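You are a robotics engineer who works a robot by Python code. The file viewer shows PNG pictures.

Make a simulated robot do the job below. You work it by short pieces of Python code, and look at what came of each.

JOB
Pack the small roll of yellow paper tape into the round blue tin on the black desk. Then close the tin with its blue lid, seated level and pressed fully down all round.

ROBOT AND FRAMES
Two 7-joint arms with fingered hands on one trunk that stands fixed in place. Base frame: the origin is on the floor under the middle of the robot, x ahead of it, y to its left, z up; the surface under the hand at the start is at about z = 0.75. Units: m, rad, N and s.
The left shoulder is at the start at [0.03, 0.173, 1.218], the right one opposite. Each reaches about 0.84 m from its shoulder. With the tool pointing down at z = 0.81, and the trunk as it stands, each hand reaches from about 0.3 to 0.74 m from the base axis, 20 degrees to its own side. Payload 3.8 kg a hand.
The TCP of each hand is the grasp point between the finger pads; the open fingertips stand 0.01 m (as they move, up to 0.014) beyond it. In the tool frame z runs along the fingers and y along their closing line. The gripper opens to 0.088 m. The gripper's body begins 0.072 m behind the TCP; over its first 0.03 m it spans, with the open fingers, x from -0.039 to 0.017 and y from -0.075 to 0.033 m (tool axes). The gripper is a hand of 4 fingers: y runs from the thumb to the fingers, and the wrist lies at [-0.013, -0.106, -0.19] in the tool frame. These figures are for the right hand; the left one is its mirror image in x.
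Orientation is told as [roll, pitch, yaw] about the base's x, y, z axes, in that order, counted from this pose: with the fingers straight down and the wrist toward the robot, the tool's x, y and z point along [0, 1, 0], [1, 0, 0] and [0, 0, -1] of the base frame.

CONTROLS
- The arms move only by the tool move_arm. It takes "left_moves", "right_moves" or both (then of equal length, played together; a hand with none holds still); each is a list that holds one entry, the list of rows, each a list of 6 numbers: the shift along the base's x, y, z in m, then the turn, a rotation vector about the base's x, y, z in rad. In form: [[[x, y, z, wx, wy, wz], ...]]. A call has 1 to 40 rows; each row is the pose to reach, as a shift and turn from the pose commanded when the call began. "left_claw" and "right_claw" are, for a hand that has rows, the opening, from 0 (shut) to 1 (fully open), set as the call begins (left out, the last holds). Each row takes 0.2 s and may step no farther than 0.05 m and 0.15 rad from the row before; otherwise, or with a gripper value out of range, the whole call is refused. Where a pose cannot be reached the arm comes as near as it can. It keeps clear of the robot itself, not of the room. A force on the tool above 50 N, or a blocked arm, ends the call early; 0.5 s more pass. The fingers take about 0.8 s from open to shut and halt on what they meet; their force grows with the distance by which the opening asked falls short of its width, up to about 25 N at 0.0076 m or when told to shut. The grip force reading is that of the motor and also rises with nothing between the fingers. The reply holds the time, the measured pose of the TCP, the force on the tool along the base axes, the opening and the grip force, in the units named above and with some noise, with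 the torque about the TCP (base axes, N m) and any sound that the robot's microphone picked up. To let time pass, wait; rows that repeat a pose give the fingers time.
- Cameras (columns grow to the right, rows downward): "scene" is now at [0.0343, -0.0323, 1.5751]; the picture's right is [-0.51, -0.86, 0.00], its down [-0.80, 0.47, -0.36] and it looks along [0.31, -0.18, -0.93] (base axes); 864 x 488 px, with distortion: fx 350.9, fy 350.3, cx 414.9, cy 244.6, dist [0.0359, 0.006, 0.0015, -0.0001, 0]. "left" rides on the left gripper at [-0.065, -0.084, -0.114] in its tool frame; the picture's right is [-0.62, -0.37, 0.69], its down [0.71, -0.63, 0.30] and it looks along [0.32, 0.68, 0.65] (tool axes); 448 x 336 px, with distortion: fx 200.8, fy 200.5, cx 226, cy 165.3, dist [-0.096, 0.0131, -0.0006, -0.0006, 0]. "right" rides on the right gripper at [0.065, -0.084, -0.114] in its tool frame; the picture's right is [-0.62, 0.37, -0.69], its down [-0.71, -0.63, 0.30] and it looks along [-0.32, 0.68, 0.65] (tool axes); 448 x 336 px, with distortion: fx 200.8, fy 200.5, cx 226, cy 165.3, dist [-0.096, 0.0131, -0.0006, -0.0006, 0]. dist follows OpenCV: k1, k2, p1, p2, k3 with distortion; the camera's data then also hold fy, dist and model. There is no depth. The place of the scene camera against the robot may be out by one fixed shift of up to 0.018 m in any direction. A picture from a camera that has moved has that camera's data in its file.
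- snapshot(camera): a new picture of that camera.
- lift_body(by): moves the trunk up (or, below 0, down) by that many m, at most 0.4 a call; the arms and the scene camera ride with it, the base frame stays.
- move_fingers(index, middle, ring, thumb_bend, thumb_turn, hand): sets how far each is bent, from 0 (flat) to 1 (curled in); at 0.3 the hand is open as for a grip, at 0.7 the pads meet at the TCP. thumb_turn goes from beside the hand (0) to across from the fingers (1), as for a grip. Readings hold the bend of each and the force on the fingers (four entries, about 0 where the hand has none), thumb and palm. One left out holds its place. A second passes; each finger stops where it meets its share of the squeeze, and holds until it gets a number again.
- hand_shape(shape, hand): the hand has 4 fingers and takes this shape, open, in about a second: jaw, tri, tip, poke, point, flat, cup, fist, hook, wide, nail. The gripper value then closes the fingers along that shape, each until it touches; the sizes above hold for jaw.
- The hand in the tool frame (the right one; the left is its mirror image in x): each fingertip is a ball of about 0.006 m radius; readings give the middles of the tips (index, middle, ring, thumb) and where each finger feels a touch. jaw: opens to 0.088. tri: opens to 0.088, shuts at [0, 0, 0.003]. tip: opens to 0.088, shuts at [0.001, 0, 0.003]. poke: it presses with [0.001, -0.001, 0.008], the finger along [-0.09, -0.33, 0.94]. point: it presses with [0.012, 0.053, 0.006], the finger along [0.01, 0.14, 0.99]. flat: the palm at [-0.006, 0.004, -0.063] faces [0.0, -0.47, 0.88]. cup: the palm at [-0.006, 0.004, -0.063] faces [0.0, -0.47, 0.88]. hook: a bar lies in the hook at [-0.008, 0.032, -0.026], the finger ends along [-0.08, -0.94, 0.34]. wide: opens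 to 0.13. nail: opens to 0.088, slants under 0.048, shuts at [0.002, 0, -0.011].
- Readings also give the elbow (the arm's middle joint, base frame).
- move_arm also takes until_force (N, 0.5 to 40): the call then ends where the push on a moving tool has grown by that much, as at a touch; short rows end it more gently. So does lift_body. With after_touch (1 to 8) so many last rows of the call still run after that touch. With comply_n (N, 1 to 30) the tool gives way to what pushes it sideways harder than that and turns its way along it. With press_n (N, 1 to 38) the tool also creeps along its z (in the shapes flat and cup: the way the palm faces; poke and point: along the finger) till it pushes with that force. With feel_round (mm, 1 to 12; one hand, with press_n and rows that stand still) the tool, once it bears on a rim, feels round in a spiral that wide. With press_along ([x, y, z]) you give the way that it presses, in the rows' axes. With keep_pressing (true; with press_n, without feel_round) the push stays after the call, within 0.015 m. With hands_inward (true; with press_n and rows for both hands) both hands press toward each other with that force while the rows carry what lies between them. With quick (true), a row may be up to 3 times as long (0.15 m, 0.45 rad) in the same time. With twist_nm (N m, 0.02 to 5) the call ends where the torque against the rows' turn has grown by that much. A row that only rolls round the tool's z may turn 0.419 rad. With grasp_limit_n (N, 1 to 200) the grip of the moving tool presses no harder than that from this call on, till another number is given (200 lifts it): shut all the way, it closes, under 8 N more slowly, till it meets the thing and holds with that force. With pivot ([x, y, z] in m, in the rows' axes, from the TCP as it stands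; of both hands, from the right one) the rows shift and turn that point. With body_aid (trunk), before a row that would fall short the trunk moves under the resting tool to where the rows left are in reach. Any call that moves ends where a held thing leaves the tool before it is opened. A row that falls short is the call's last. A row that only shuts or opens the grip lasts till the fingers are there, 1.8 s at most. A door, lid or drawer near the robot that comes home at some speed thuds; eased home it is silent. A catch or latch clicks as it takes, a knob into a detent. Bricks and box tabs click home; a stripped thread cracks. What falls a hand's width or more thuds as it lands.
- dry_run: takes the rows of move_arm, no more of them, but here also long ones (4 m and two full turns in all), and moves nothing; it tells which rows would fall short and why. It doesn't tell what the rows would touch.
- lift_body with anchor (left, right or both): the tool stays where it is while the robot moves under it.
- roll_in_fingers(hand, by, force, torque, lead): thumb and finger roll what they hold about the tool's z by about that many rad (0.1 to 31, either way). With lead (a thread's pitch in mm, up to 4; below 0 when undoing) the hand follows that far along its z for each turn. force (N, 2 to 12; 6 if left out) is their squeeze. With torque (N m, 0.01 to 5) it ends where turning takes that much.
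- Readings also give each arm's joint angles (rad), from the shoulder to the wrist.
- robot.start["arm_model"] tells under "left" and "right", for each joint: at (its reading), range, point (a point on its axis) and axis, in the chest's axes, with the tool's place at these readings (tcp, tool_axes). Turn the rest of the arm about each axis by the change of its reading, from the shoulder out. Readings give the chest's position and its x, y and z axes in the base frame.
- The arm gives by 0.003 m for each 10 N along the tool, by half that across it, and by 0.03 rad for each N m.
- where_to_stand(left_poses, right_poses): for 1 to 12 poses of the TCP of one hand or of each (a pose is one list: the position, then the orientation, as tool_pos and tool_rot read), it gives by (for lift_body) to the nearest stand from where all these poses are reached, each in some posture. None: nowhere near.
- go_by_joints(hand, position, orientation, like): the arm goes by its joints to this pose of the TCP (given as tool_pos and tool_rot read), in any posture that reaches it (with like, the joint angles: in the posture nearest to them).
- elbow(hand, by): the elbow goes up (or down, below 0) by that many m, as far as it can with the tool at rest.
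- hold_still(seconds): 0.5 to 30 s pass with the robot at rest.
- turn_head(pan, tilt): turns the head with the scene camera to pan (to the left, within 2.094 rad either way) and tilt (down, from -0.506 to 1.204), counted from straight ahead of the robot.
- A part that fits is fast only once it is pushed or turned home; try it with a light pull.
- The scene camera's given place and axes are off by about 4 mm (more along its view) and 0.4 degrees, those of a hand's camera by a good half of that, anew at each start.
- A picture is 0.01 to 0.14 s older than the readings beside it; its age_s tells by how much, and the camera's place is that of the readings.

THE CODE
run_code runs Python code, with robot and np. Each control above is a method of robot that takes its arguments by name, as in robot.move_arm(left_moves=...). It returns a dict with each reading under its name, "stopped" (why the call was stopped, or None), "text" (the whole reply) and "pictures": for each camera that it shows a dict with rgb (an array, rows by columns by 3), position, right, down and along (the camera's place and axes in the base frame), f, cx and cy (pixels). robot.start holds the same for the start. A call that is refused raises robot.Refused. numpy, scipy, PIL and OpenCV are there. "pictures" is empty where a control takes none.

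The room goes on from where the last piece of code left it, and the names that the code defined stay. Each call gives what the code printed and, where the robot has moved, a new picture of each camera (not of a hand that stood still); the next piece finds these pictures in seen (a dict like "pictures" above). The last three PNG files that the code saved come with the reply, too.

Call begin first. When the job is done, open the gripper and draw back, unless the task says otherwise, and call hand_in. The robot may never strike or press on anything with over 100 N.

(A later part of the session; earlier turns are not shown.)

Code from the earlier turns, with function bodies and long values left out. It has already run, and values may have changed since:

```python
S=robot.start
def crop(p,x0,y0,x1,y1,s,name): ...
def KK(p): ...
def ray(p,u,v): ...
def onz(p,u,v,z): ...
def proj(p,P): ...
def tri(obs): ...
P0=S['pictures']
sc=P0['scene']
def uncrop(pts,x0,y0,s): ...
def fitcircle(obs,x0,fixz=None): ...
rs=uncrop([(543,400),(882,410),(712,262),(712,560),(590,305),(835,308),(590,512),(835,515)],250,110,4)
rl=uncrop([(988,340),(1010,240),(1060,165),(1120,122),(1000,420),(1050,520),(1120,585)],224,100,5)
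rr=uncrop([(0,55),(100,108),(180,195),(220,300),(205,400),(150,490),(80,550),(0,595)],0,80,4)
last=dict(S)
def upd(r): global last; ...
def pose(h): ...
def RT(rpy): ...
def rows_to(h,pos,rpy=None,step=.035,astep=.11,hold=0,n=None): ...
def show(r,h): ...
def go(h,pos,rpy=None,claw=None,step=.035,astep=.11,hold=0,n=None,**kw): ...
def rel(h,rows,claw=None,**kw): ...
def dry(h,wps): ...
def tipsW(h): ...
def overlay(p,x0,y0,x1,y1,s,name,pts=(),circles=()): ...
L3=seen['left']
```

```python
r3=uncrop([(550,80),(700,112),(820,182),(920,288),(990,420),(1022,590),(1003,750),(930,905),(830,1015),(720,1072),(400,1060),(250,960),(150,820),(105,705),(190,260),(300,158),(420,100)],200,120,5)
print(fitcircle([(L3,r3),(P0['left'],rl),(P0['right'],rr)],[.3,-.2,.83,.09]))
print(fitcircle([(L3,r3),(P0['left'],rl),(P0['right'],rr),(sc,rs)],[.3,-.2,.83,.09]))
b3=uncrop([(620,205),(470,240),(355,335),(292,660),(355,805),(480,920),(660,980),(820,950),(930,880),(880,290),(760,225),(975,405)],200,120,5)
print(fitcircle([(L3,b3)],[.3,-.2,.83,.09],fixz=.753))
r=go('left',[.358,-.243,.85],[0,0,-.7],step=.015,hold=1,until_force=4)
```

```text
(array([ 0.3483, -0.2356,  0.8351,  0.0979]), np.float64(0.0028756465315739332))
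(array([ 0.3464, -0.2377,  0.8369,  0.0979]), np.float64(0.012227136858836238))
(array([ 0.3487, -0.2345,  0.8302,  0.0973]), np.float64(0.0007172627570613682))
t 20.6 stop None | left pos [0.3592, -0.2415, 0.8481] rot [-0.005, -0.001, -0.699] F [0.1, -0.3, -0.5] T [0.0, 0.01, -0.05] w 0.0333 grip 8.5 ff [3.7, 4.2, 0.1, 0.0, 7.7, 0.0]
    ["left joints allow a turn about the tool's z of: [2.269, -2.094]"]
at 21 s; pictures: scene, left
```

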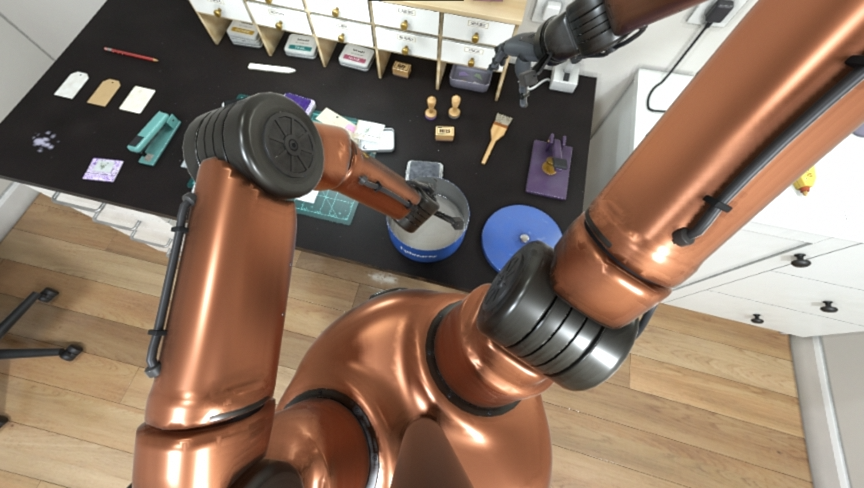

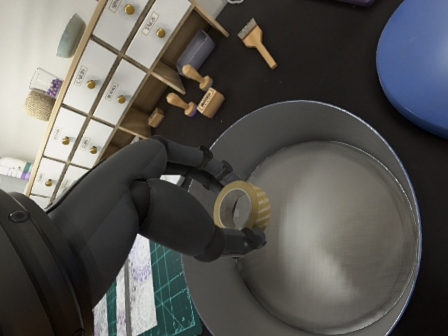

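```python
L4=seen['left']
r=go('left',[.359,-.243,.785],[0,0,-.7],step=.008,until_force=3)
if not r['stopped']:
    r=rel('left',[[0,0,-.002*i] for i in range(1,15)],until_force=2.0)
print(tipsW('left'))
```

```text
t 23.6 stop None | left pos [0.3608, -0.2434, 0.7842] rot [0.005, -0.001, -0.7] F [0.8, -0.6, -1.4] T [-0.03, 0.02, 0.0] w 0.0327 grip 8.0 ff [3.8, 4.0, 0.0, 0.1, 7.6, 0.0]
    ["left joints allow a turn about the tool's z of: [1.92, -1.745]"]
t 26.3 stop stopped in row 11 (left hand): the force on the tool changed by as much as was asked; the commanded pose now lies on the row's line, as far along as the tool got | left pos [0.3602, -0.2441, 0.7671] rot [0.005, -0.001, -0.7] F [0.1, -0.5, 0.6] T [0.01, 0.0, -0.02] w 0.0329 grip 7.9 ff [4.3, 4.3, 0.0, 0.1, 7.9, 0.1]
    ["left joints allow a turn about the tool's z of: [1.745, -1.571]", "stopped in row 11 (left hand): the force on the tool changed by as much as was asked; the commanded pose now lies on the row's line, as far along as the tool got"]
[[ 0.3704 -0.2633  0.7645]
 [ 0.3805 -0.2523  0.7621]
 [ 0.3709 -0.2262  0.8219]
 [ 0.3375 -0.2262  0.7643]]
at 26 s; pictures: scene, left
```

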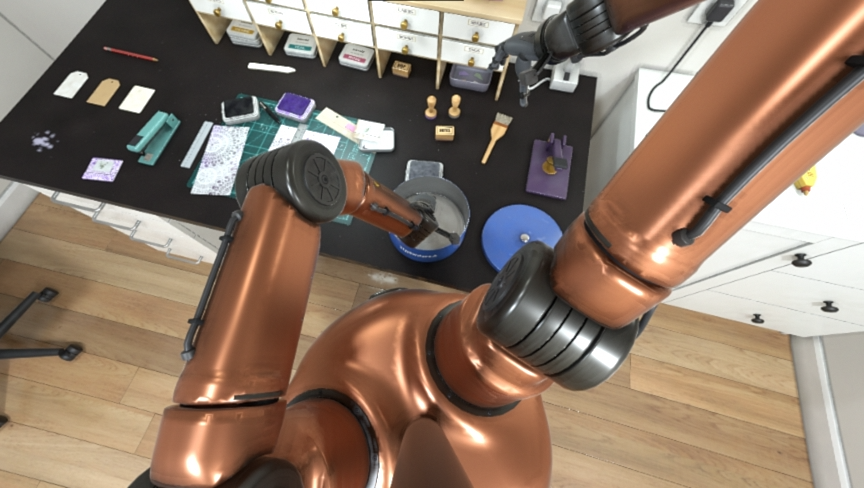

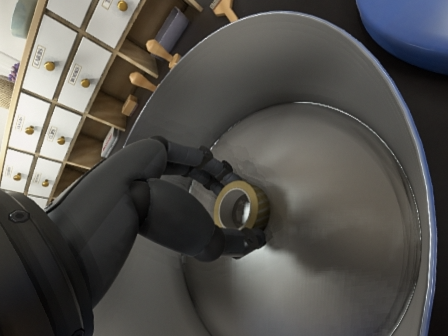

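```python
r=rel('left',[[0,0,0]]*4,claw=.68)
r=rel('left',[[0,0,.005],[0,0,.01],[0,0,.02],[0,0,.035],[0,0,.05],[0,0,.07],[0,0,.09],[0,0,.115],[0,0,.14],[0,0,.14]])
```

```text
t 27.9 stop None | left pos [0.36, -0.2442, 0.7667] rot [0.005, -0.001, -0.7] F [-0.4, -0.3, -0.2] T [0.0, -0.02, -0.04] w 0.0602 grip 0.0 ff [0.0, 0.0, 0.0, 0.0, 0.0, 0.0]
    ["left joints allow a turn about the tool's z of: [1.745, -1.571]"]
t 30.1 stop None | left pos [0.3614, -0.2416, 0.9083] rot [0.003, -0.001, -0.7] F [0.4, 0.4, 0.2] T [0.01, -0.01, 0.01] w 0.0602 grip 0.0 ff [0.1, 0.1, 0.0, 0.1, 0.0, 0.0]
    ["left joints allow a turn about the tool's z of: [2.443, -2.269]"]
at 30 s; pictures: scene, left
```

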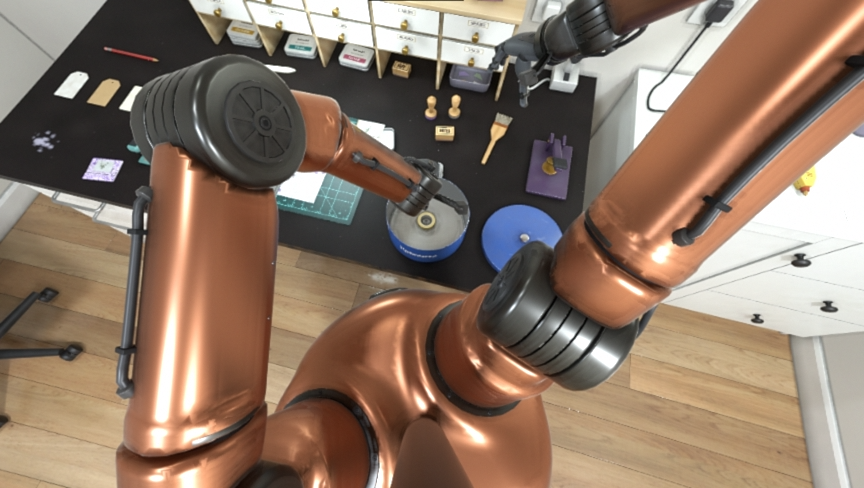

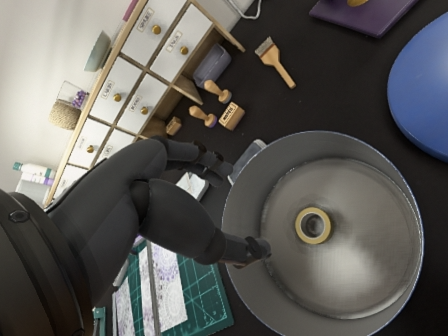

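```python
L5=seen['left']
dry('left',[([.42,-.06,.93],[0,0,-1.2]),([.42,-.04,.90],[0,0,-1.8])])
for yaw in (0,-.4,-.8):
    print(yaw,robot.where_to_stand(right_poses=[[.18,-.43,.78,0,0,yaw],[.18,-.43,.92,0,0,yaw],[.348,-.235,.92,0,0,yaw],[.348,-.235,.84,0,0,yaw]])['text'])
r=go('left',[.42,-.05,.95],[0,0,-1.3],step=.025,hold=1)
```

```text
every row is in reach
left fingertips at the last pose, as now bent (base frame): [[0.404, -0.075, 0.895], [0.417, -0.078, 0.894], [0.441, -0.04, 0.945], [0.427, -0.005, 0.895]]
0 by: 0.2
-0.4 by: 0.2
-0.8 by: 0.2
t 32.5 stop None | left pos [0.421, -0.0507, 0.9467] rot [0.001, 0.001, -1.303] F [0.2, 1.0, 0.3] T [0.0, -0.02, -0.04] w 0.0602 grip 0.1 ff [0.0, 0.1, 0.0, 0.1, 0.0, 0.0]
    ["left joints allow a turn about the tool's z of: [5.061, -2.793]"]
at 33 s; pictures: scene, left
```

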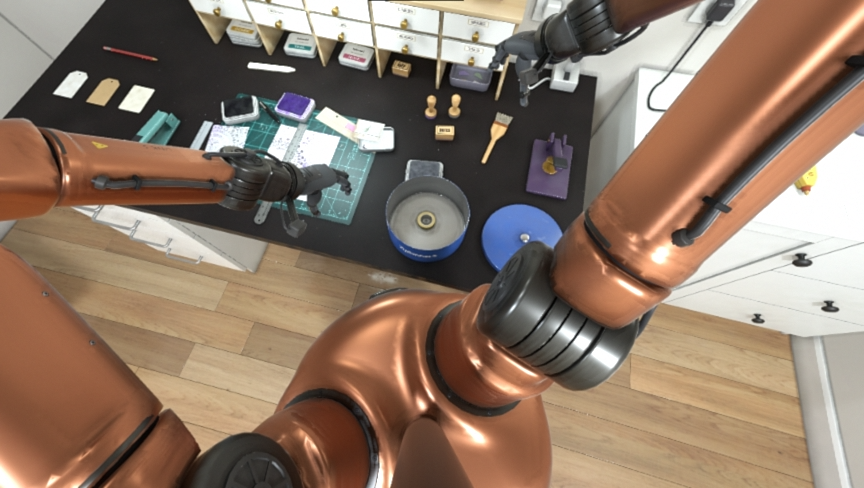

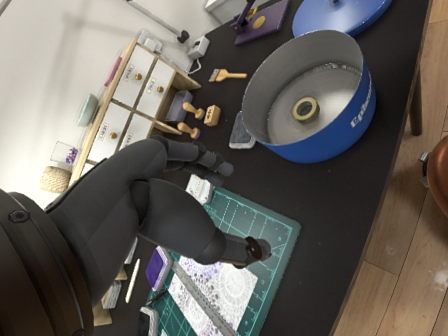

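```python
L6=seen['left'];sc1=seen['scene']
r=upd(robot.lift_body(by=.2));show(r,'left');show(r,'right');print(r['chest position'])
for yaw in (0,-.4,-.8):
    print(yaw)
    dry('right',[([.3,-.46,1.05],[0,0,yaw]),([.18,-.43,.92],[0,0,yaw]),([.18,-.43,.78],[0,0,yaw]),([.18,-.43,.90],[0,0,yaw]),([.348,-.235,.90],[0,0,yaw]),([.348,-.235,.84],[0,0,yaw])])
```

```text
t 35.5 stop None | left pos [0.4205, -0.0493, 1.1456] rot [0.001, 0.001, -1.301] F [0.7, 0.7, -0.2] T [-0.03, -0.03, -0.01] w 0.0602 grip 0.0 ff [0.0, 0.1, 0.0, 0.1, 0.0, 0.0]
t 35.5 stop None | right pos [0.4076, -0.4396, 1.2621] rot [0.0, 0.0, 0.003] F [-0.2, 0.4, 0.6] T [0.0, -0.01, 0.03] w 0.0876 grip 0.2 ff [0.0, 0.0, 0.1, 0.0, 0.1, 0.1]
[-0.0001, 0.0003, 1.415]
0
every row is in reach
right fingertips at the last pose, as now bent (base frame): [[0.396, -0.231, 0.838], [0.397, -0.245, 0.837], [0.397, -0.259, 0.84], [0.297, -0.236, 0.839]]
-0.4
every row is in reach
right fingertips at the last pose, as now bent (base frame): [[0.394, -0.25, 0.838], [0.39, -0.263, 0.837], [0.384, -0.276, 0.84], [0.301, -0.216, 0.839]]
-0.8
every row is in reach
right fingertips at the last pose, as now bent (base frame): [[0.385, -0.267, 0.838], [0.376, -0.278, 0.837], [0.365, -0.288, 0.84], [0.312, -0.2, 0.839]]
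at 36 s; pictures: scene, right, left
```

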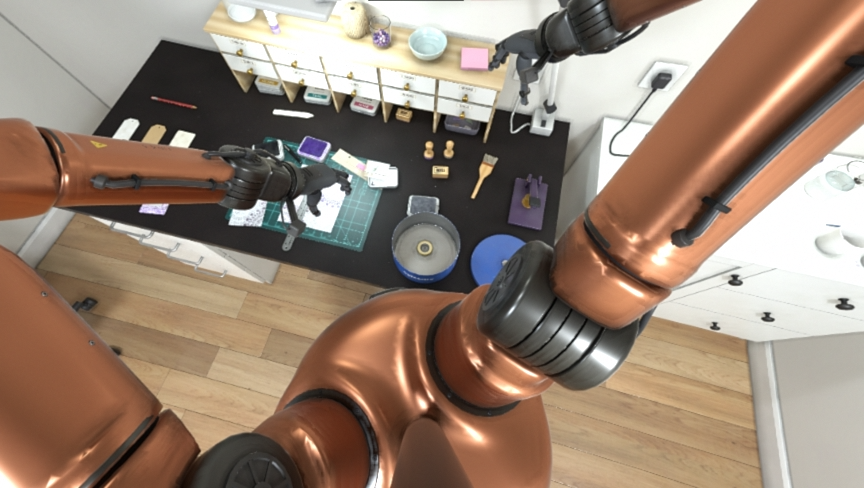

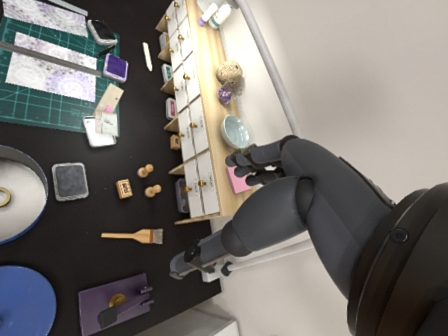

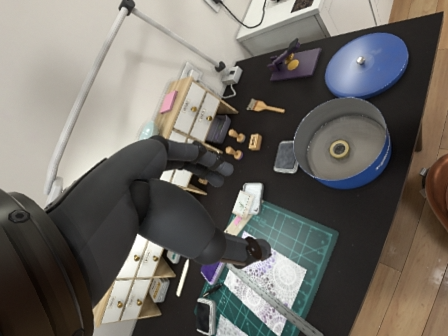

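```python
L7=seen['left'];R1=seen['right'];sc2=seen['scene']
r=go('right',[.30,-.45,1.05],[0,0,-.3],step=.03)
r=go('right',[.185,-.425,.92],[0,0,-.4],step=.025,hold=1);print(last['right_elbow'],last['right_joint angles'])
```

```text
t 37.7 stop None | right pos [0.3012, -0.4499, 1.051] rot [0.0, -0.001, -0.3] F [-0.9, -0.3, 0.0] T [0.0, 0.0, 0.0] w 0.0876 grip 0.0 ff [0.0, 0.1, 0.0, 0.0, 0.1, 0.0]
    ["right joints allow a turn about the tool's z of: [5.934, -3.491]"]
t 39.7 stop None | right pos [0.1824, -0.4267, 0.9167] rot [0.003, -0.001, -0.396] F [0.1, 0.3, 0.4] T [-0.01, -0.01, -0.01] w 0.0876 grip 0.1 ff [0.0, 0.1, 0.0, 0.0, 0.0, 0.0]
    ["right joints allow a turn about the tool's z of: [5.061, -5.236]"]
[-0.1205, -0.4459, 1.3259] [2.126, 1.477, 0.721, 2.032, -0.204, -0.529, -1.642]
at 40 s; pictures: scene, right
```

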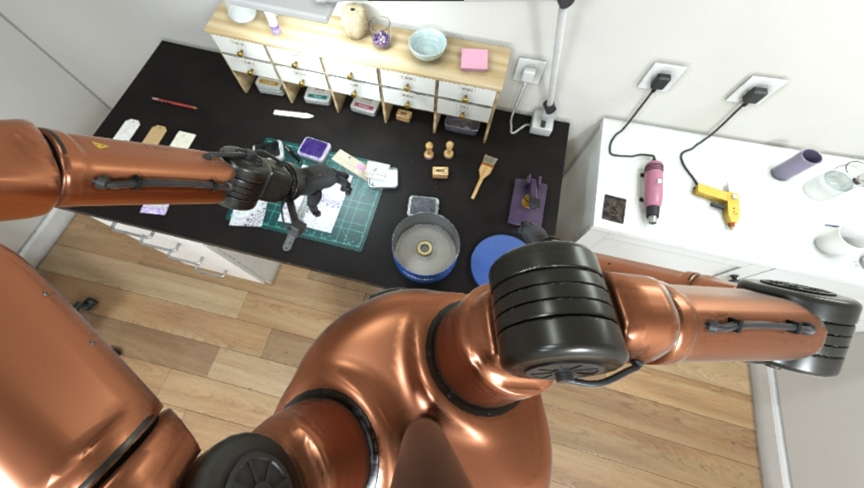

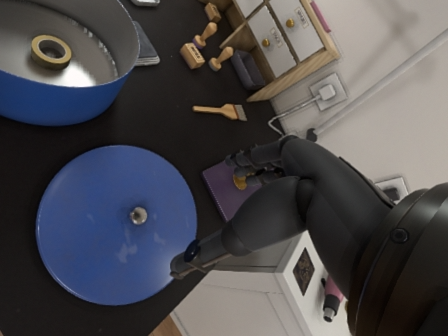

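```python
R2=seen['right']
crop(R2,20,130,220,320,6,'a.png')
crop(L7,310,20,420,110,10,'b.png')
crop(L6,280,0,400,50,10,'c.png')
print(tri([(R2,139.5,215),(L7,361,59.5)]))
```

```text
(array([ 0.188 , -0.4174,  0.7839]), [array([-1.0972,  0.6014]), array([-0.5656, -0.0825])])
at 40 s; pictures: a.png, b.png, c.png
```

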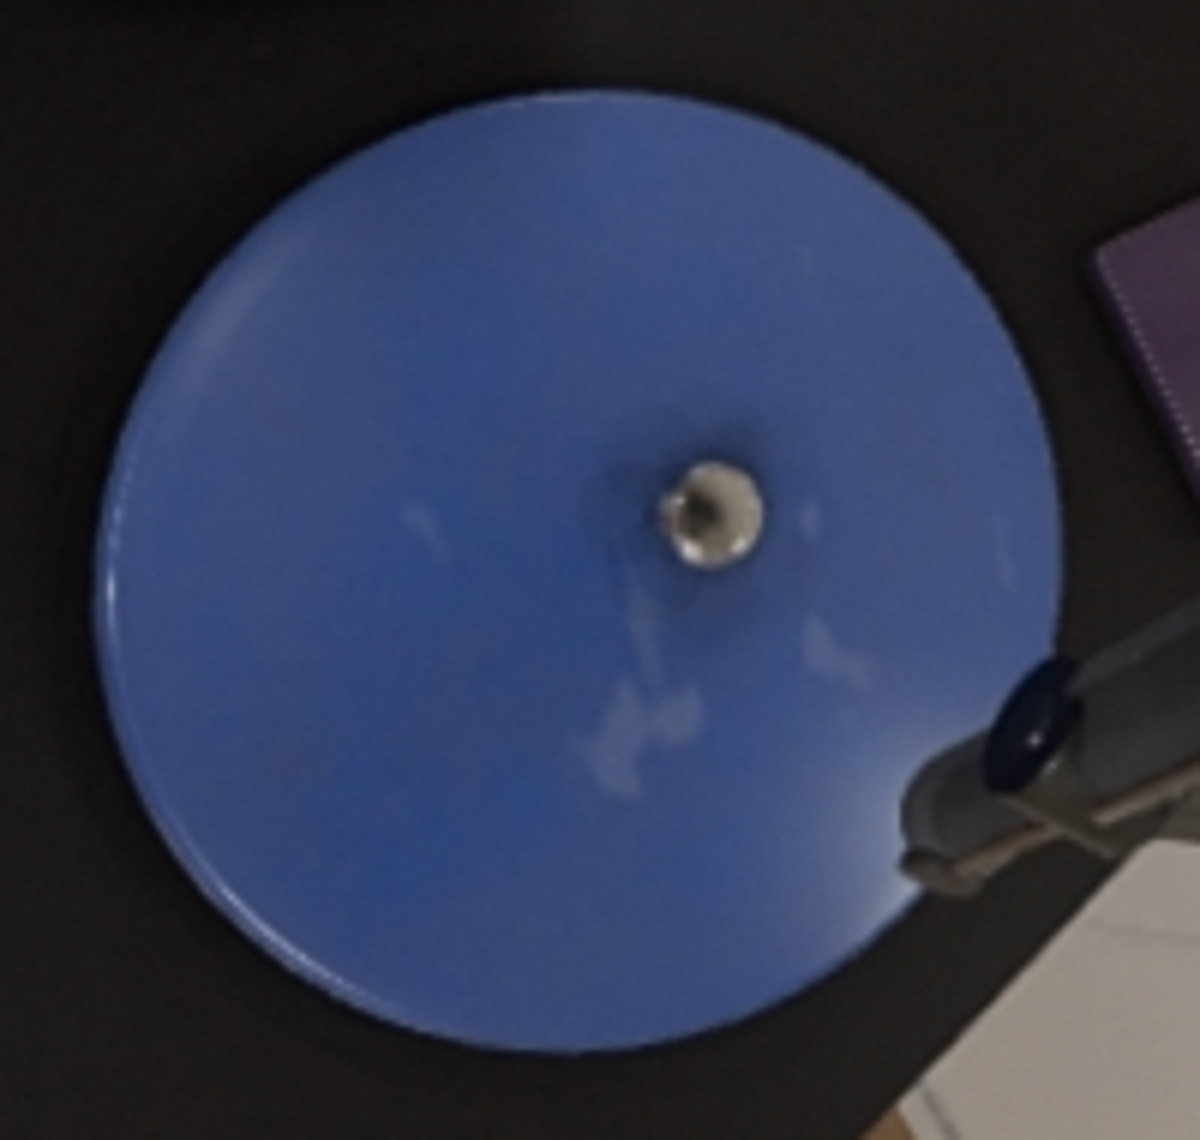

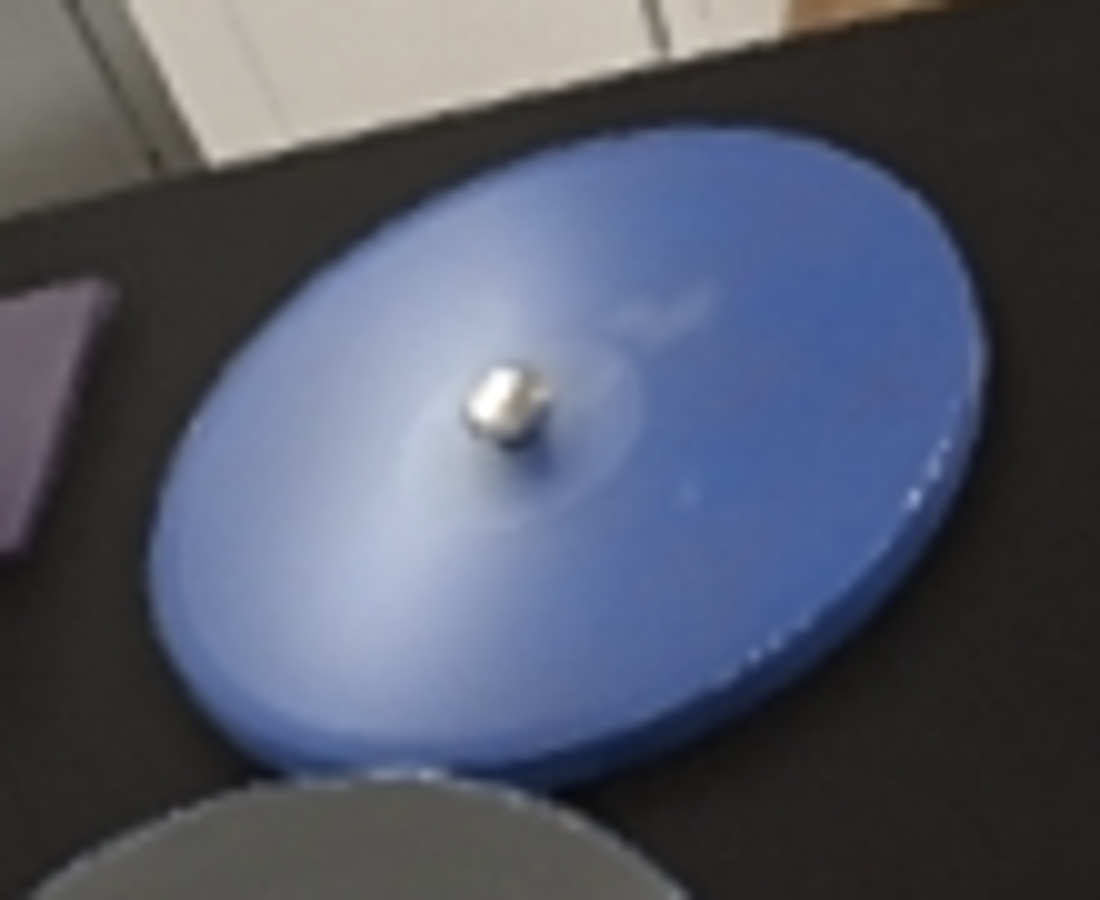

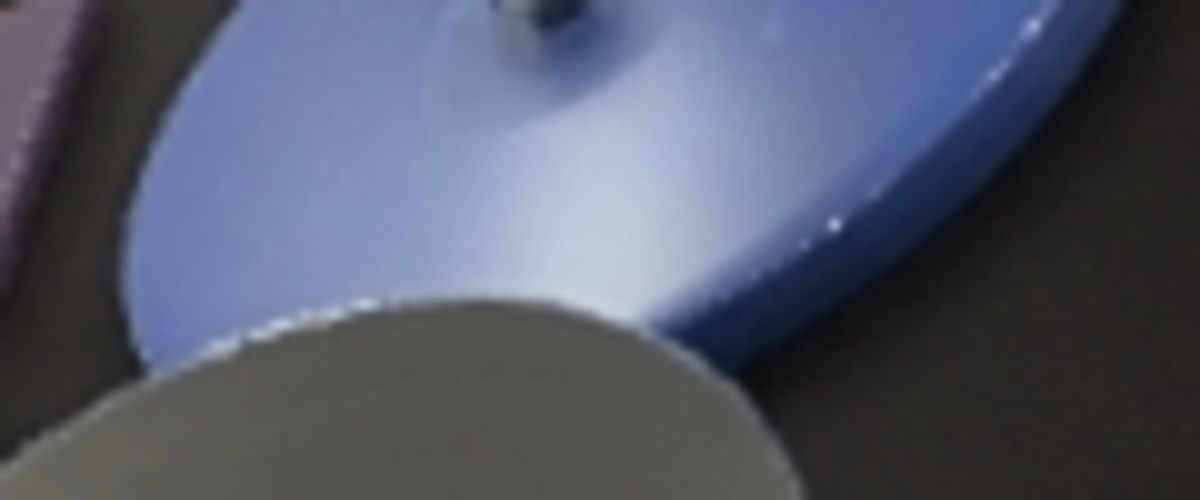

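```python
lr2=uncrop([(600,89),(760,120),(900,200),(1010,345),(1062,540),(860,945),(720,1025),(560,1052),(320,975),(200,870),(112,620),(135,440),(230,260),(350,160),(470,108)],20,130,6)
ll7=uncrop([(150,560),(190,410),(300,290),(450,190),(680,122),(830,145),(940,215),(987,340),(915,495),(770,645),(600,735)],310,20,10)
print(fitcircle([(R2,lr2),(L7,ll7)],[.19,-.42,.77,.1]))
r=upd(robot.hand_shape(shape='tri',hand='right'))
r=go('right',[.188,-.418,.825],[0,0,-.4],claw=.55,step=.015,hold=2);print(r['right_fingertips'])
R3=robot.snapshot(camera='right')['pictures']['right']
overlay(R3,120,130,280,300,6,'a.png',tipsW('right'))
```

```text
(array([ 0.1882, -0.4182,  0.7676,  0.0989]), np.float64(0.0037493941988673146))
t 42.6 stop None | right pos [0.1902, -0.4174, 0.828] rot [0.003, -0.001, -0.403] F [-0.4, 0.7, 0.0] T [-0.02, 0.0, 0.01] w 0.0472 grip 0.1 ff [0.0, 0.0, 0.0, 0.0, 0.0, 0.1]
    ["right joints allow a turn about the tool's z of: [5.76, -5.411]"]
[[0.0077, 0.0303, 0.0032], [-0.0077, 0.0301, 0.0028], [-0.0206, -0.0056, -0.0469], [0.0003, -0.0303, 0.0022]]
at 43 s; pictures: scene, right, a.png
```

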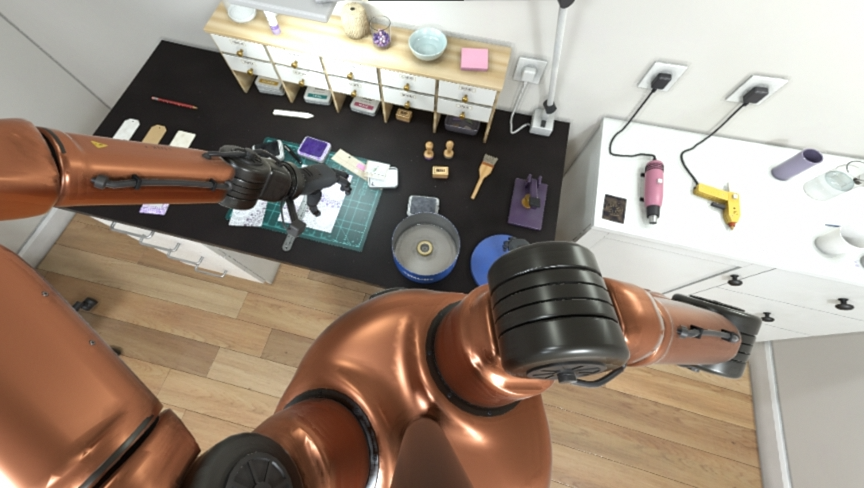

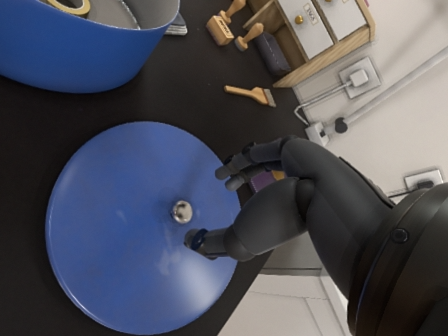

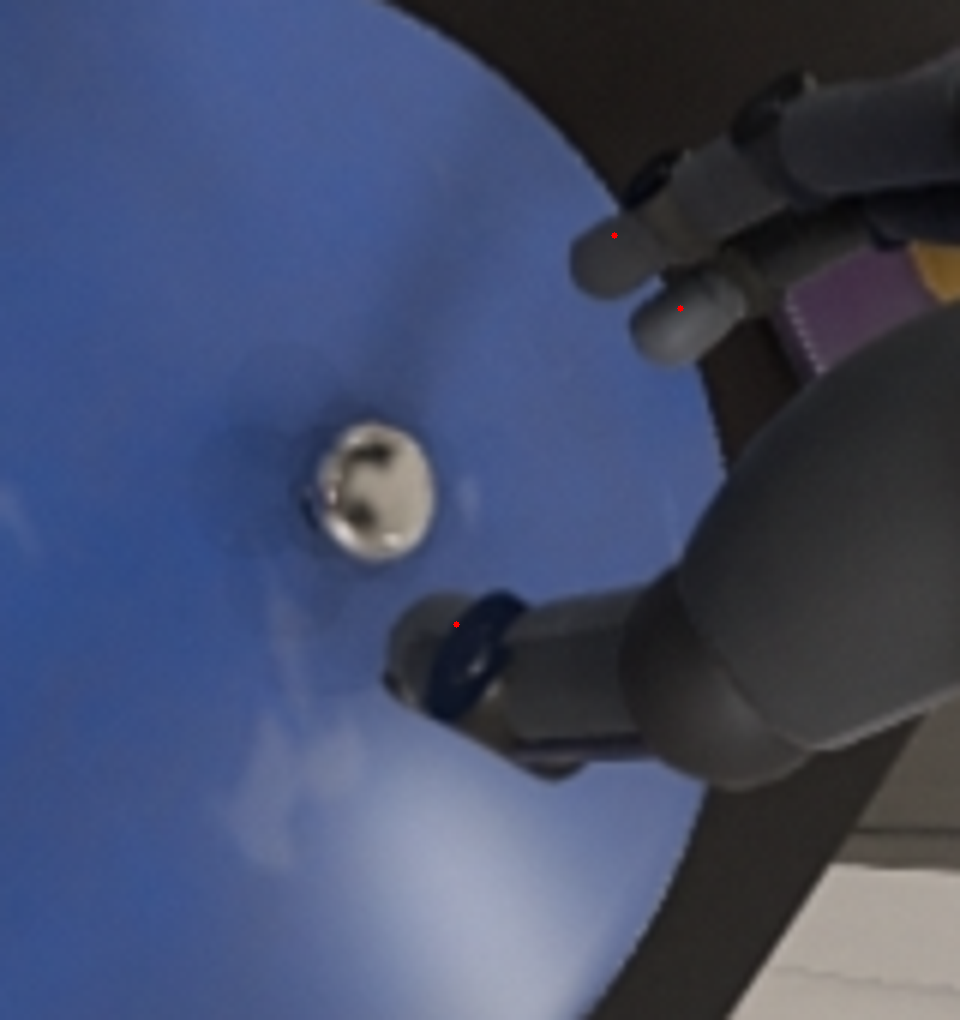

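```python
k3=uncrop([(377,492)],120,130,6)[0];k2=uncrop([(715,515)],20,130,6)[0];k7=uncrop([(506,402)],310,20,10)[0]
print(tri([(R2,*k2),(R3,*k3),(L7,*k7)]))
print(tri([(R2,*k2),(R3,*k3)]))
CAMOFF={'left':np.array([-.065,-.084,-.114]),'right':np.array([.065,-.084,-.114])}
def camtool(h,p,pos,rpy):
    M=RT(rpy);return M.T@(p['position']-pos),M.T@np.array([p['right'],p['down'],p['along']]).T
CT={h:camtool(h,S['pictures'][h],np.array(S[h+'_tool_pos']),S[h+'_tool_rot']) for h in ('left','right')}
def fakecam(h,pos,rpy):
    M=RT(rpy);c,A=CT[h];A=M@A;p=dict(S['pictures'][h]);p.update(position=np.array(pos)+M@c,right=A[:,0],down=A[:,1],along=A[:,2]);return p
for pos,rpy in [([.30,-.06,.86],[0,0,-1.9]),([.30,-.08,.90],[0,-.4,-1.9]),([.28,-.09,.88],[0,-.6,-2.0])]:
    c=fakecam('left',pos,rpy);print(pos,rpy,c['position'],proj(c,[[.188,-.418,.785],[.348,-.235,.837]]))
    dry('left',[(pos,rpy)])
```

```text
(array([ 0.1884, -0.418 ,  0.7822]), [array([-0.3076,  0.1664]), array([ 0.9375, -0.1946]), array([0.1533, 0.11  ])])
(array([ 0.1898, -0.4202,  0.7767]), [array([-0.0023,  0.1392]), array([ 0.0018, -0.1487])])
[0.3, -0.06, 0.86] [0, 0, -1.9] [0.267  0.0406 0.9743] [[190.0889  88.3332]
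 [164.1909 173.0726]]
every row is in reach
left fingertips at the last pose, as now bent (base frame): [[0.281, -0.092, 0.857], [0.295, -0.096, 0.856], [0.321, -0.061, 0.907], [0.312, -0.025, 0.857]]
[0.3, -0.08, 0.9] [0, -0.4, -1.9] [0.2792 0.0564 0.9723] [[254.0691 135.7581]
 [219.1803 207.2051]]
every row is in reach
left fingertips at the last pose, as now bent (base frame): [[0.282, -0.11, 0.911], [0.295, -0.115, 0.91], [0.327, -0.064, 0.941], [0.31, -0.049, 0.883]]
[0.28, -0.09, 0.88] [0, -0.6, -2.0] [0.2779 0.0586 0.9266] [[257.5868 167.2253]
 [209.2049 234.8248]]
every row is in reach
left fingertips at the last pose, as now bent (base frame): [[0.26, -0.116, 0.898], [0.273, -0.122, 0.897], [0.312, -0.07, 0.916], [0.292, -0.064, 0.857]]
at 43 s; pictures: scene
```

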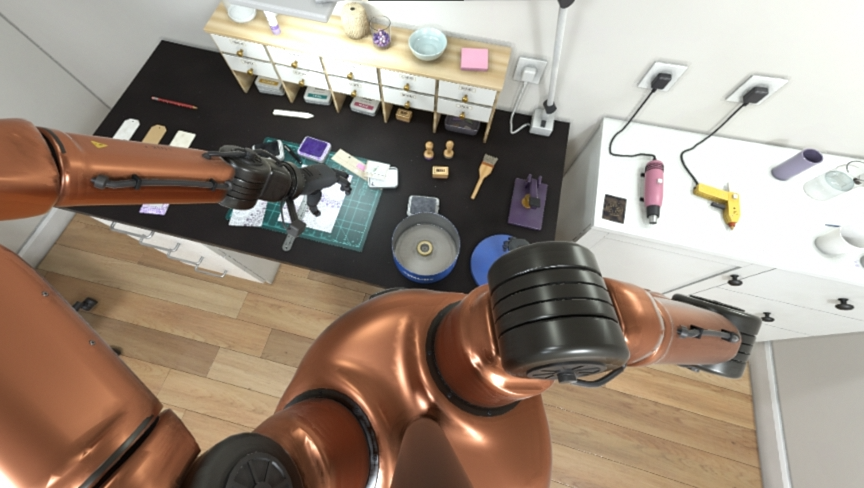

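```python
for pos,rpy in [([.38,-.06,.87],[0,-.6,-1.4]),([.36,-.06,.87],[0,-.7,-1.5]),([.38,-.05,.86],[0,-.8,-1.3])]:
    c=fakecam('left',pos,rpy);print(pos,rpy,c['position'],proj(c,[[.188,-.418,.785],[.348,-.235,.837]]),'wrist',pos+RT(rpy)@[.013,-.106,-.19])
    dry('left',[(pos,rpy)])
```

```text
[0.38, -0.06, 0.87] [0, -0.6, -1.4] [0.2944 0.0615 0.9166] [[351.9087  61.8773]
 [284.4055 128.1881]] wrist [0.3597 0.1341 0.967 ]
every row is in reach
left fingertips at the last pose, as now bent (base frame): [[0.378, -0.092, 0.888], [0.392, -0.09, 0.887], [0.395, -0.025, 0.906], [0.375, -0.032, 0.847]]
[0.36, -0.06, 0.87] [0, -0.7, -1.5] [0.2867 0.0734 0.903 ] [[341.1442  93.1748]
 [275.5186 153.0156]] wrist [0.3586 0.1439 0.947 ]
every row is in reach
left fingertips at the last pose, as now bent (base frame): [[0.355, -0.09, 0.891], [0.369, -0.09, 0.89], [0.378, -0.024, 0.902], [0.358, -0.034, 0.844]]
[0.38, -0.05, 0.86] [0, -0.8, -1.3] [0.2809 0.0687 0.879 ] [[391.1214  63.6584]
 [305.7512 129.1229]] wrist [0.3363 0.156  0.9163]
left hand would fall short: row 1 (row 1: joint 2 at its end (1 is at the shoulder); short by 0.006 m and 0.017 rad; the last pose is in reach with the trunk moved by -0.05 m; with body_aid the robot looks for a place from which the rows are in reach)
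left fingertips at the last pose, as now bent (base frame): [[0.38, -0.078, 0.884], [0.394, -0.075, 0.883], [0.39, -0.008, 0.889], [0.373, -0.027, 0.832]]
at 43 s; pictures: scene
```

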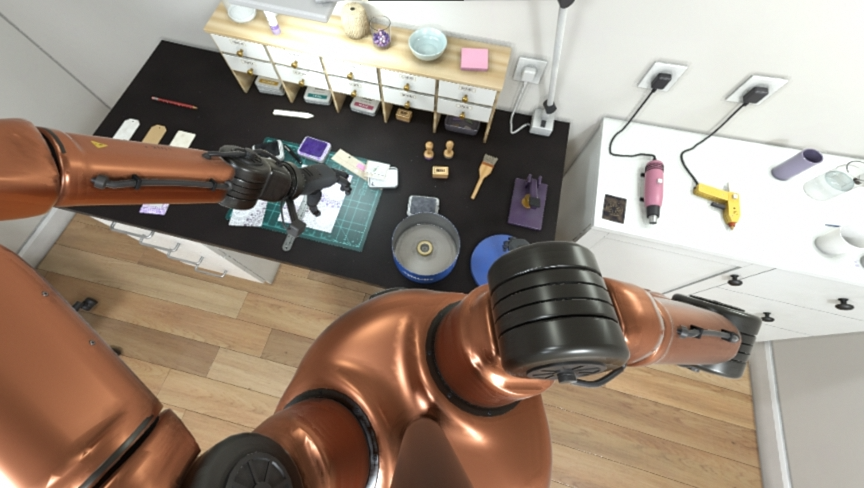

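```python
r=go('left',[.38,-.06,.87],[0,-.6,-1.4],step=.025,hold=2)
L8=robot.snapshot(camera='left')['pictures']['left']
overlay(L8,300,10,420,120,9,'a.png',tipsW('right'))
```

```text
t 45.7 stop None | left pos [0.3822, -0.0601, 0.8697] rot [-0.002, -0.602, -1.396] F [0.0, 0.0, -0.3] T [0.02, -0.01, 0.0] w 0.0602 grip 0.2 ff [0.0, 0.0, 0.0, 0.1, 0.0, 0.0]
    ["left joints allow a turn about the tool's z of: [4.189, -0.524]"]
at 46 s; pictures: scene, left, a.png
```

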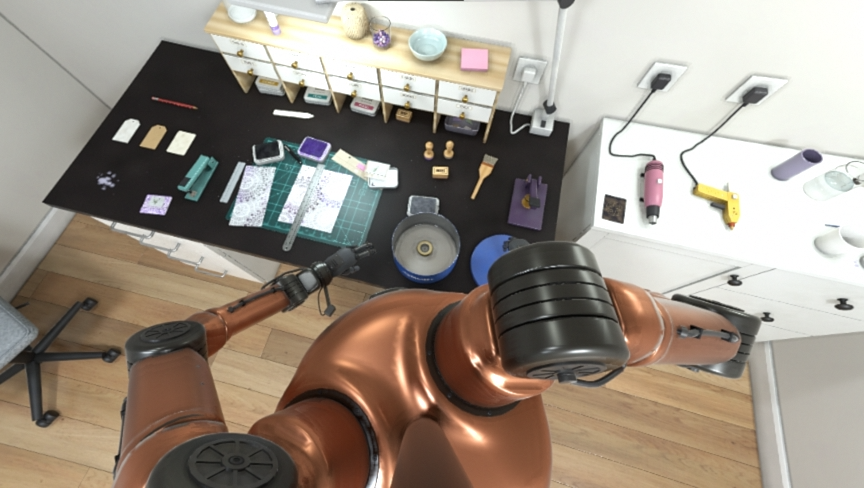

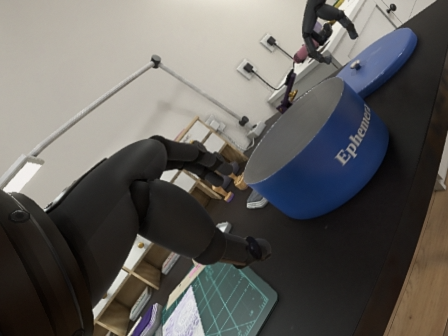

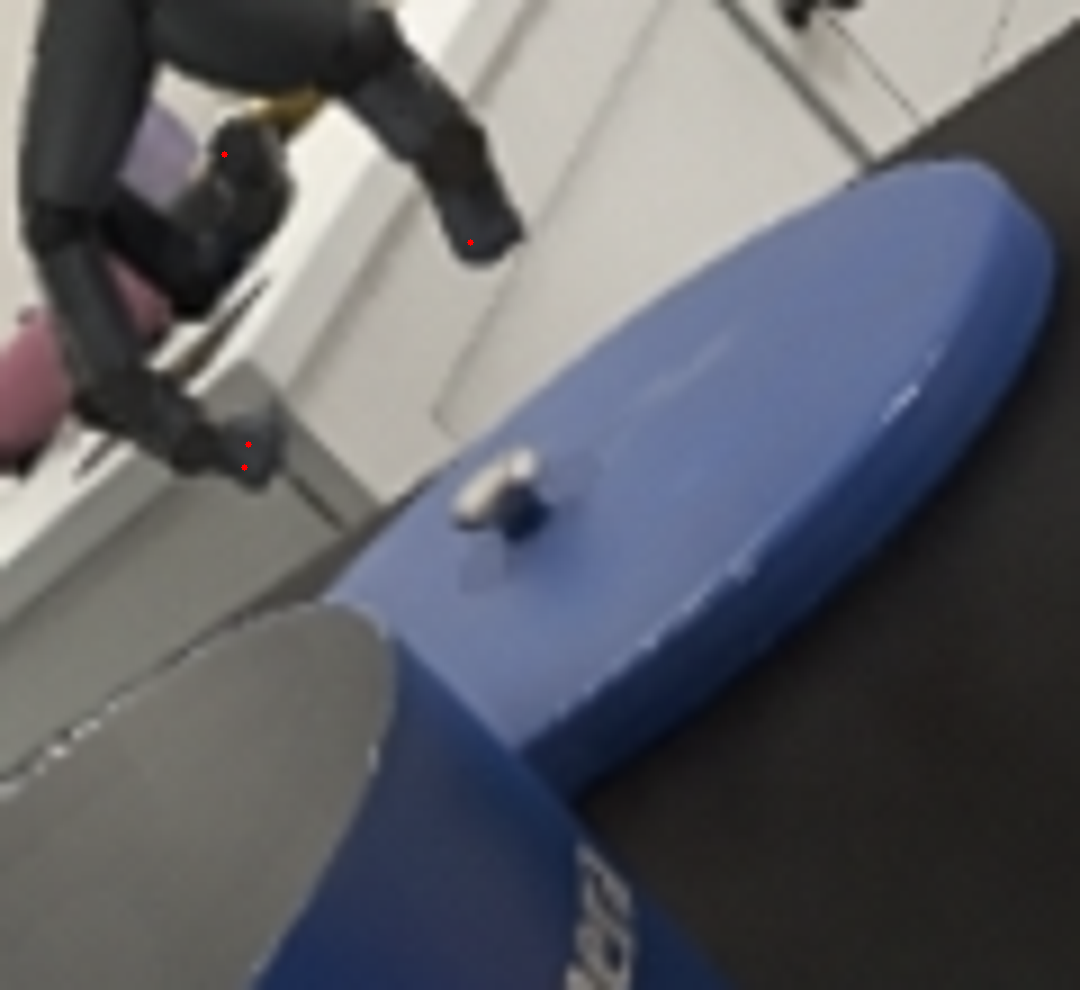

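```python
k8=uncrop([(497,487)],300,10,9)[0]
KN,e=tri([(R2,*k2),(R3,*k3),(L7,*k7),(L8,*k8)]);print(KN,e)
b8=uncrop([(527,520)],300,10,9)[0]
d=ray(L8,*b8);t=(KN[1]-L8['position'][1])/d[1];print('stem base',L8['position']+t*d)
r=go('right',[.189,-.419,.80],[0,0,-.4],claw=.5,step=.01,hold=2)
R4=robot.snapshot(camera='right')['pictures']['right']
overlay(R4,140,140,270,280,7,'a.png',list(tipsW('right'))+[KN])
```

```text
[ 0.1884 -0.4187  0.7806] [array([-0.3058,  0.5347]), array([0.5964, 0.3151]), array([0.1749, 0.3593]), array([-0.4973, -0.0244])]
stem base [ 0.1878 -0.4187  0.7692]
t 46.7 stop None | right pos [0.1875, -0.4174, 0.7981] rot [-0.007, 0.002, -0.404] F [0.5, 0.1, -0.1] T [-0.02, 0.01, 0.02] w 0.0433 grip 0.0 ff [0.0, 0.0, 0.0, 0.0, 0.0, 0.0]
    ["right joints allow a turn about the tool's z of: [5.76, -5.411]"]
at 47 s; pictures: scene, right, a.png
```

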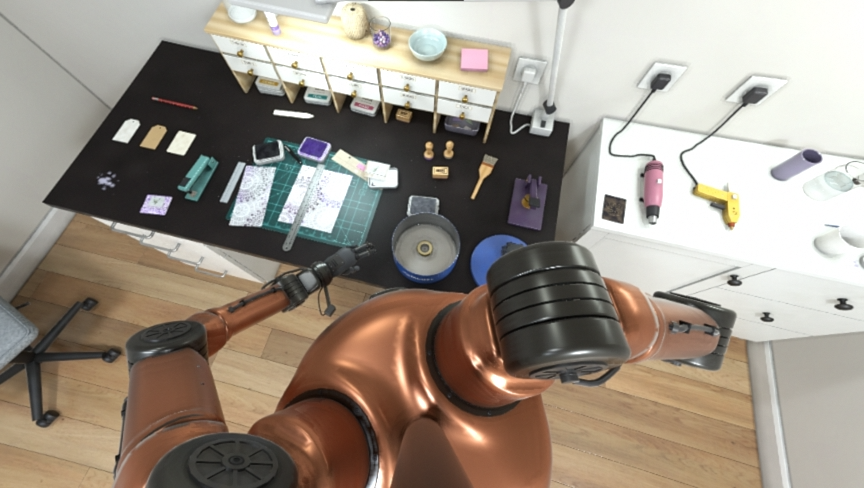

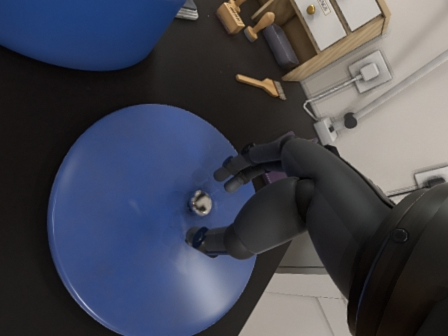

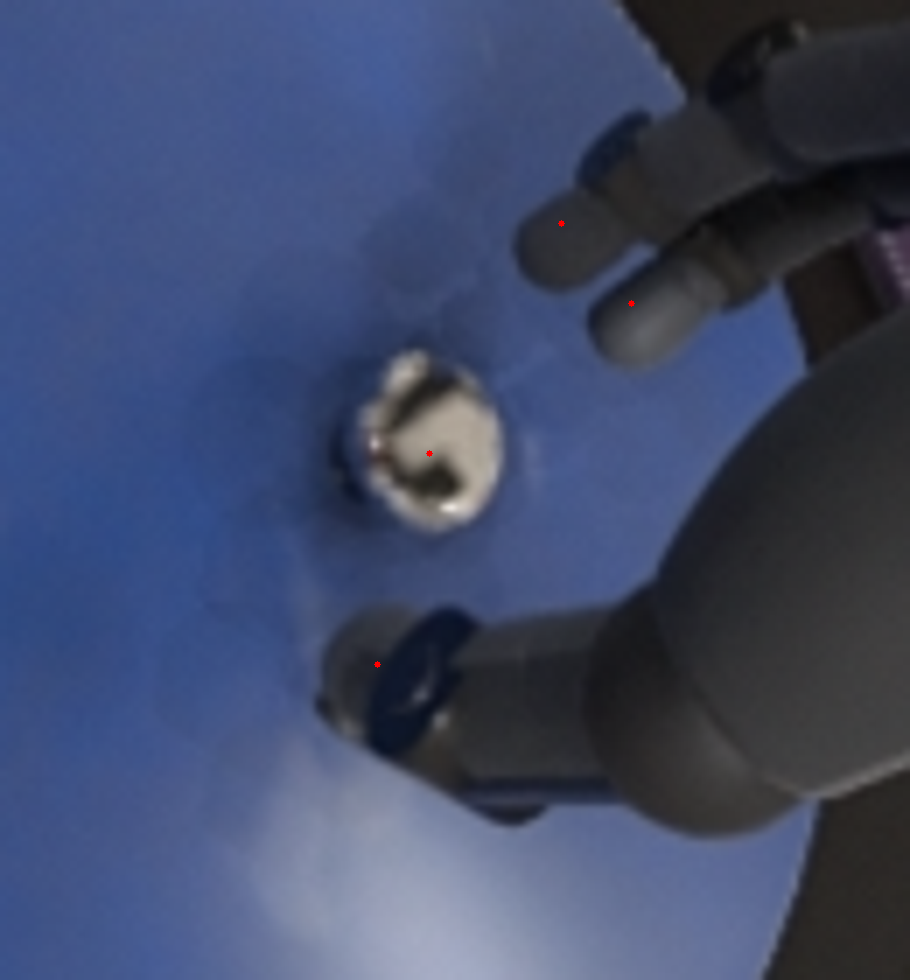

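```python
r=rel('right',[[.001,-.001,-.002*i] for i in range(1,14)],until_force=2.0);print(tipsW('right'))
R5=robot.snapshot(camera='right')['pictures']['right']
overlay(R5,150,140,280,280,6,'a.png',list(tipsW('right'))+[KN])
overlay(robot.snapshot(camera='left')['pictures']['left'],320,30,400,110,10,'b.png',tipsW('right'))
```

```text
t 49.6 stop stopped in row 12 (right hand): the force on the tool changed by as much as was asked; the commanded pose now lies on the row's line, as far along as the tool got | right pos [0.1889, -0.4184, 0.7782] rot [-0.007, 0.0, -0.404] F [0.7, 0.3, 0.8] T [-0.02, -0.02, 0.01] w 0.0441 grip 0.1 ff [0.4, 0.8, 0.0, 0.0, 0.0, 0.1]
    ["right joints allow a turn about the tool's z of: [5.76, -5.411]", "stopped in row 12 (right hand): the force on the tool changed by as much as was asked; the commanded pose now lies on the row's line, as far along as the tool got"]
[[ 0.2175 -0.4233  0.7752]
 [ 0.2117 -0.4356  0.7756]
 [ 0.1758 -0.4348  0.8252]
 [ 0.1619 -0.4074  0.775 ]]
at 50 s; pictures: scene, right, a.png, b.png
```

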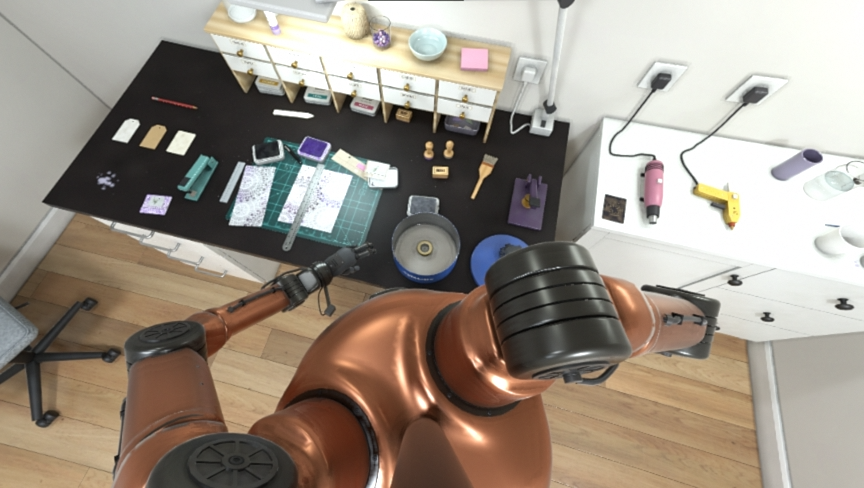

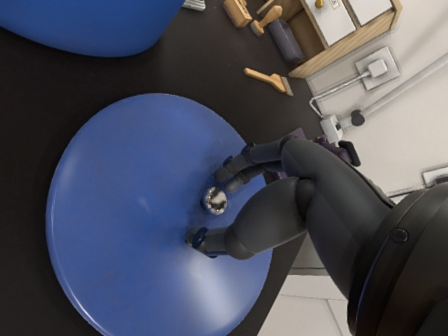

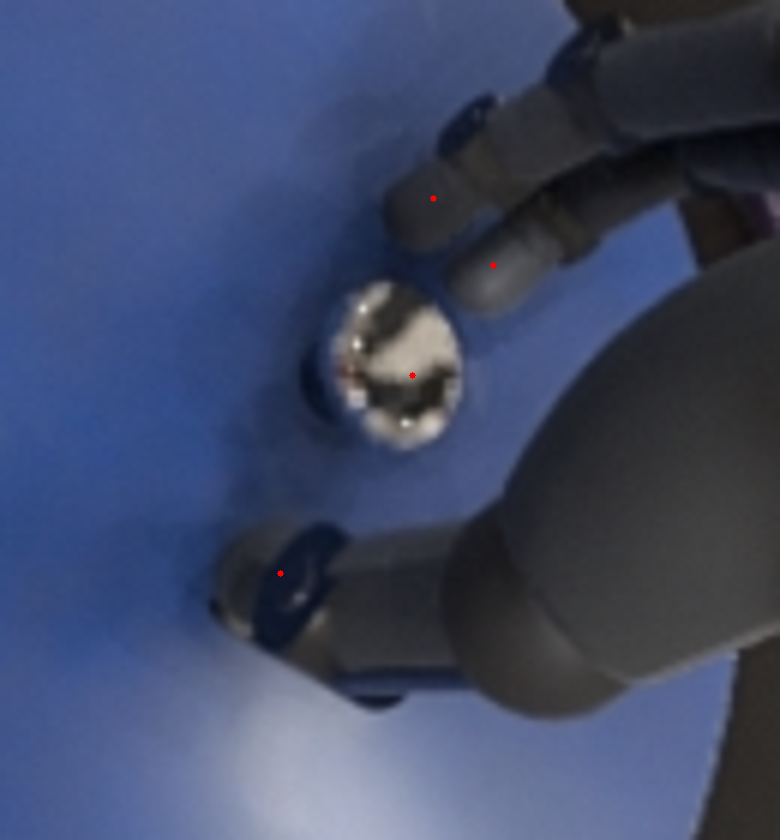

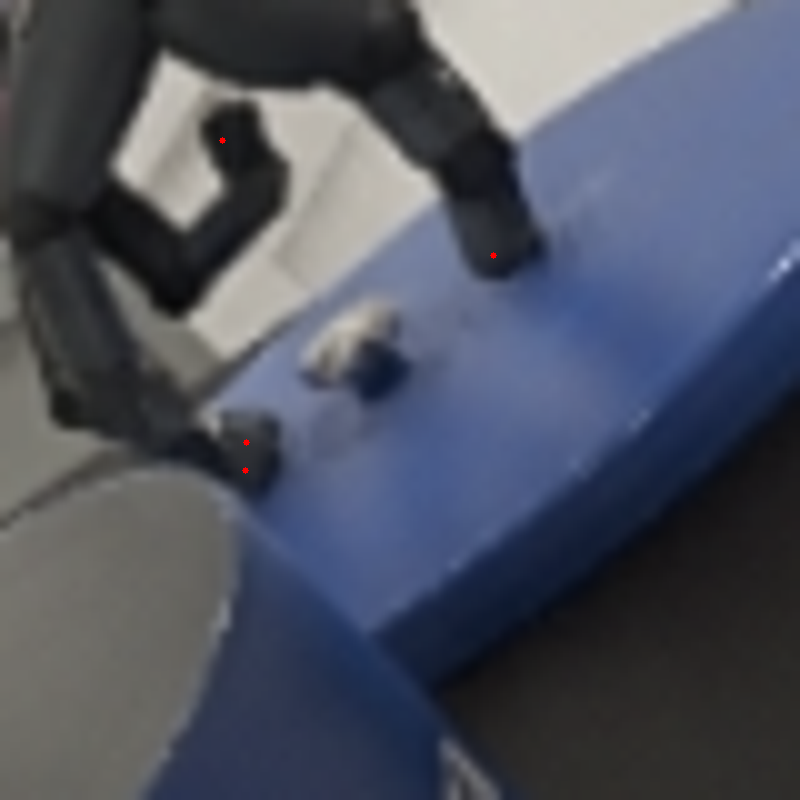

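```python
r=rel('right',[[.0004,.0008,.0007]]*2)
r=rel('right',[[0,0,0]]*5,claw=0,grasp_limit_n=7);print(tipsW('right'),r['right_fingertips'])
print([l for l in r['text'].split('\n') if 'touch' in l])
R6=robot.snapshot(camera='right')['pictures']['right']
overlay(R6,150,140,280,280,6,'a.png',list(tipsW('right'))+[KN])
overlay(robot.snapshot(camera='left')['pictures']['left'],320,30,400,110,10,'b.png',tipsW('right'))
```

```text
t 50.1 stop None | right pos [0.1884, -0.4179, 0.7784] rot [-0.006, 0.0, -0.406] F [-0.4, -0.3, 0.6] T [-0.01, -0.01, 0.0] w 0.0444 grip 0.0 ff [0.1, 0.7, 0.1, 0.1, 0.1, 0.0]
    ["right joints allow a turn about the tool's z of: [5.76, -5.411]"]
t 51.6 stop None | right pos [0.1885, -0.4182, 0.7799] rot [-0.008, 0.003, -0.404] F [-0.2, 0.4, 2.2] T [0.05, 0.07, 0.01] w 0.0119 grip 0.1 ff [0.8, 0.6, 0.0, 0.0, 2.9, 0.0]
    ["right joints allow a turn about the tool's z of: [5.76, -5.411]"]
[[ 0.2054 -0.4176  0.7759]
 [ 0.1966 -0.4298  0.7769]
 [ 0.1755 -0.4347  0.827 ]
 [ 0.1726 -0.412   0.7755]] [[0.0072, 0.0153, 0.0039], [-0.0075, 0.012, 0.003], [-0.0206, -0.0056, -0.0469], [-0.0005, -0.0171, 0.0045]]
['right_touch: [[0.006, 0.0123, 0.0005], [-0.0048, 0.0098, 0.0012], -, [0.0027, -0.0207, 0.0112]]']
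at 52 s; pictures: scene, right, a.png, b.png
```

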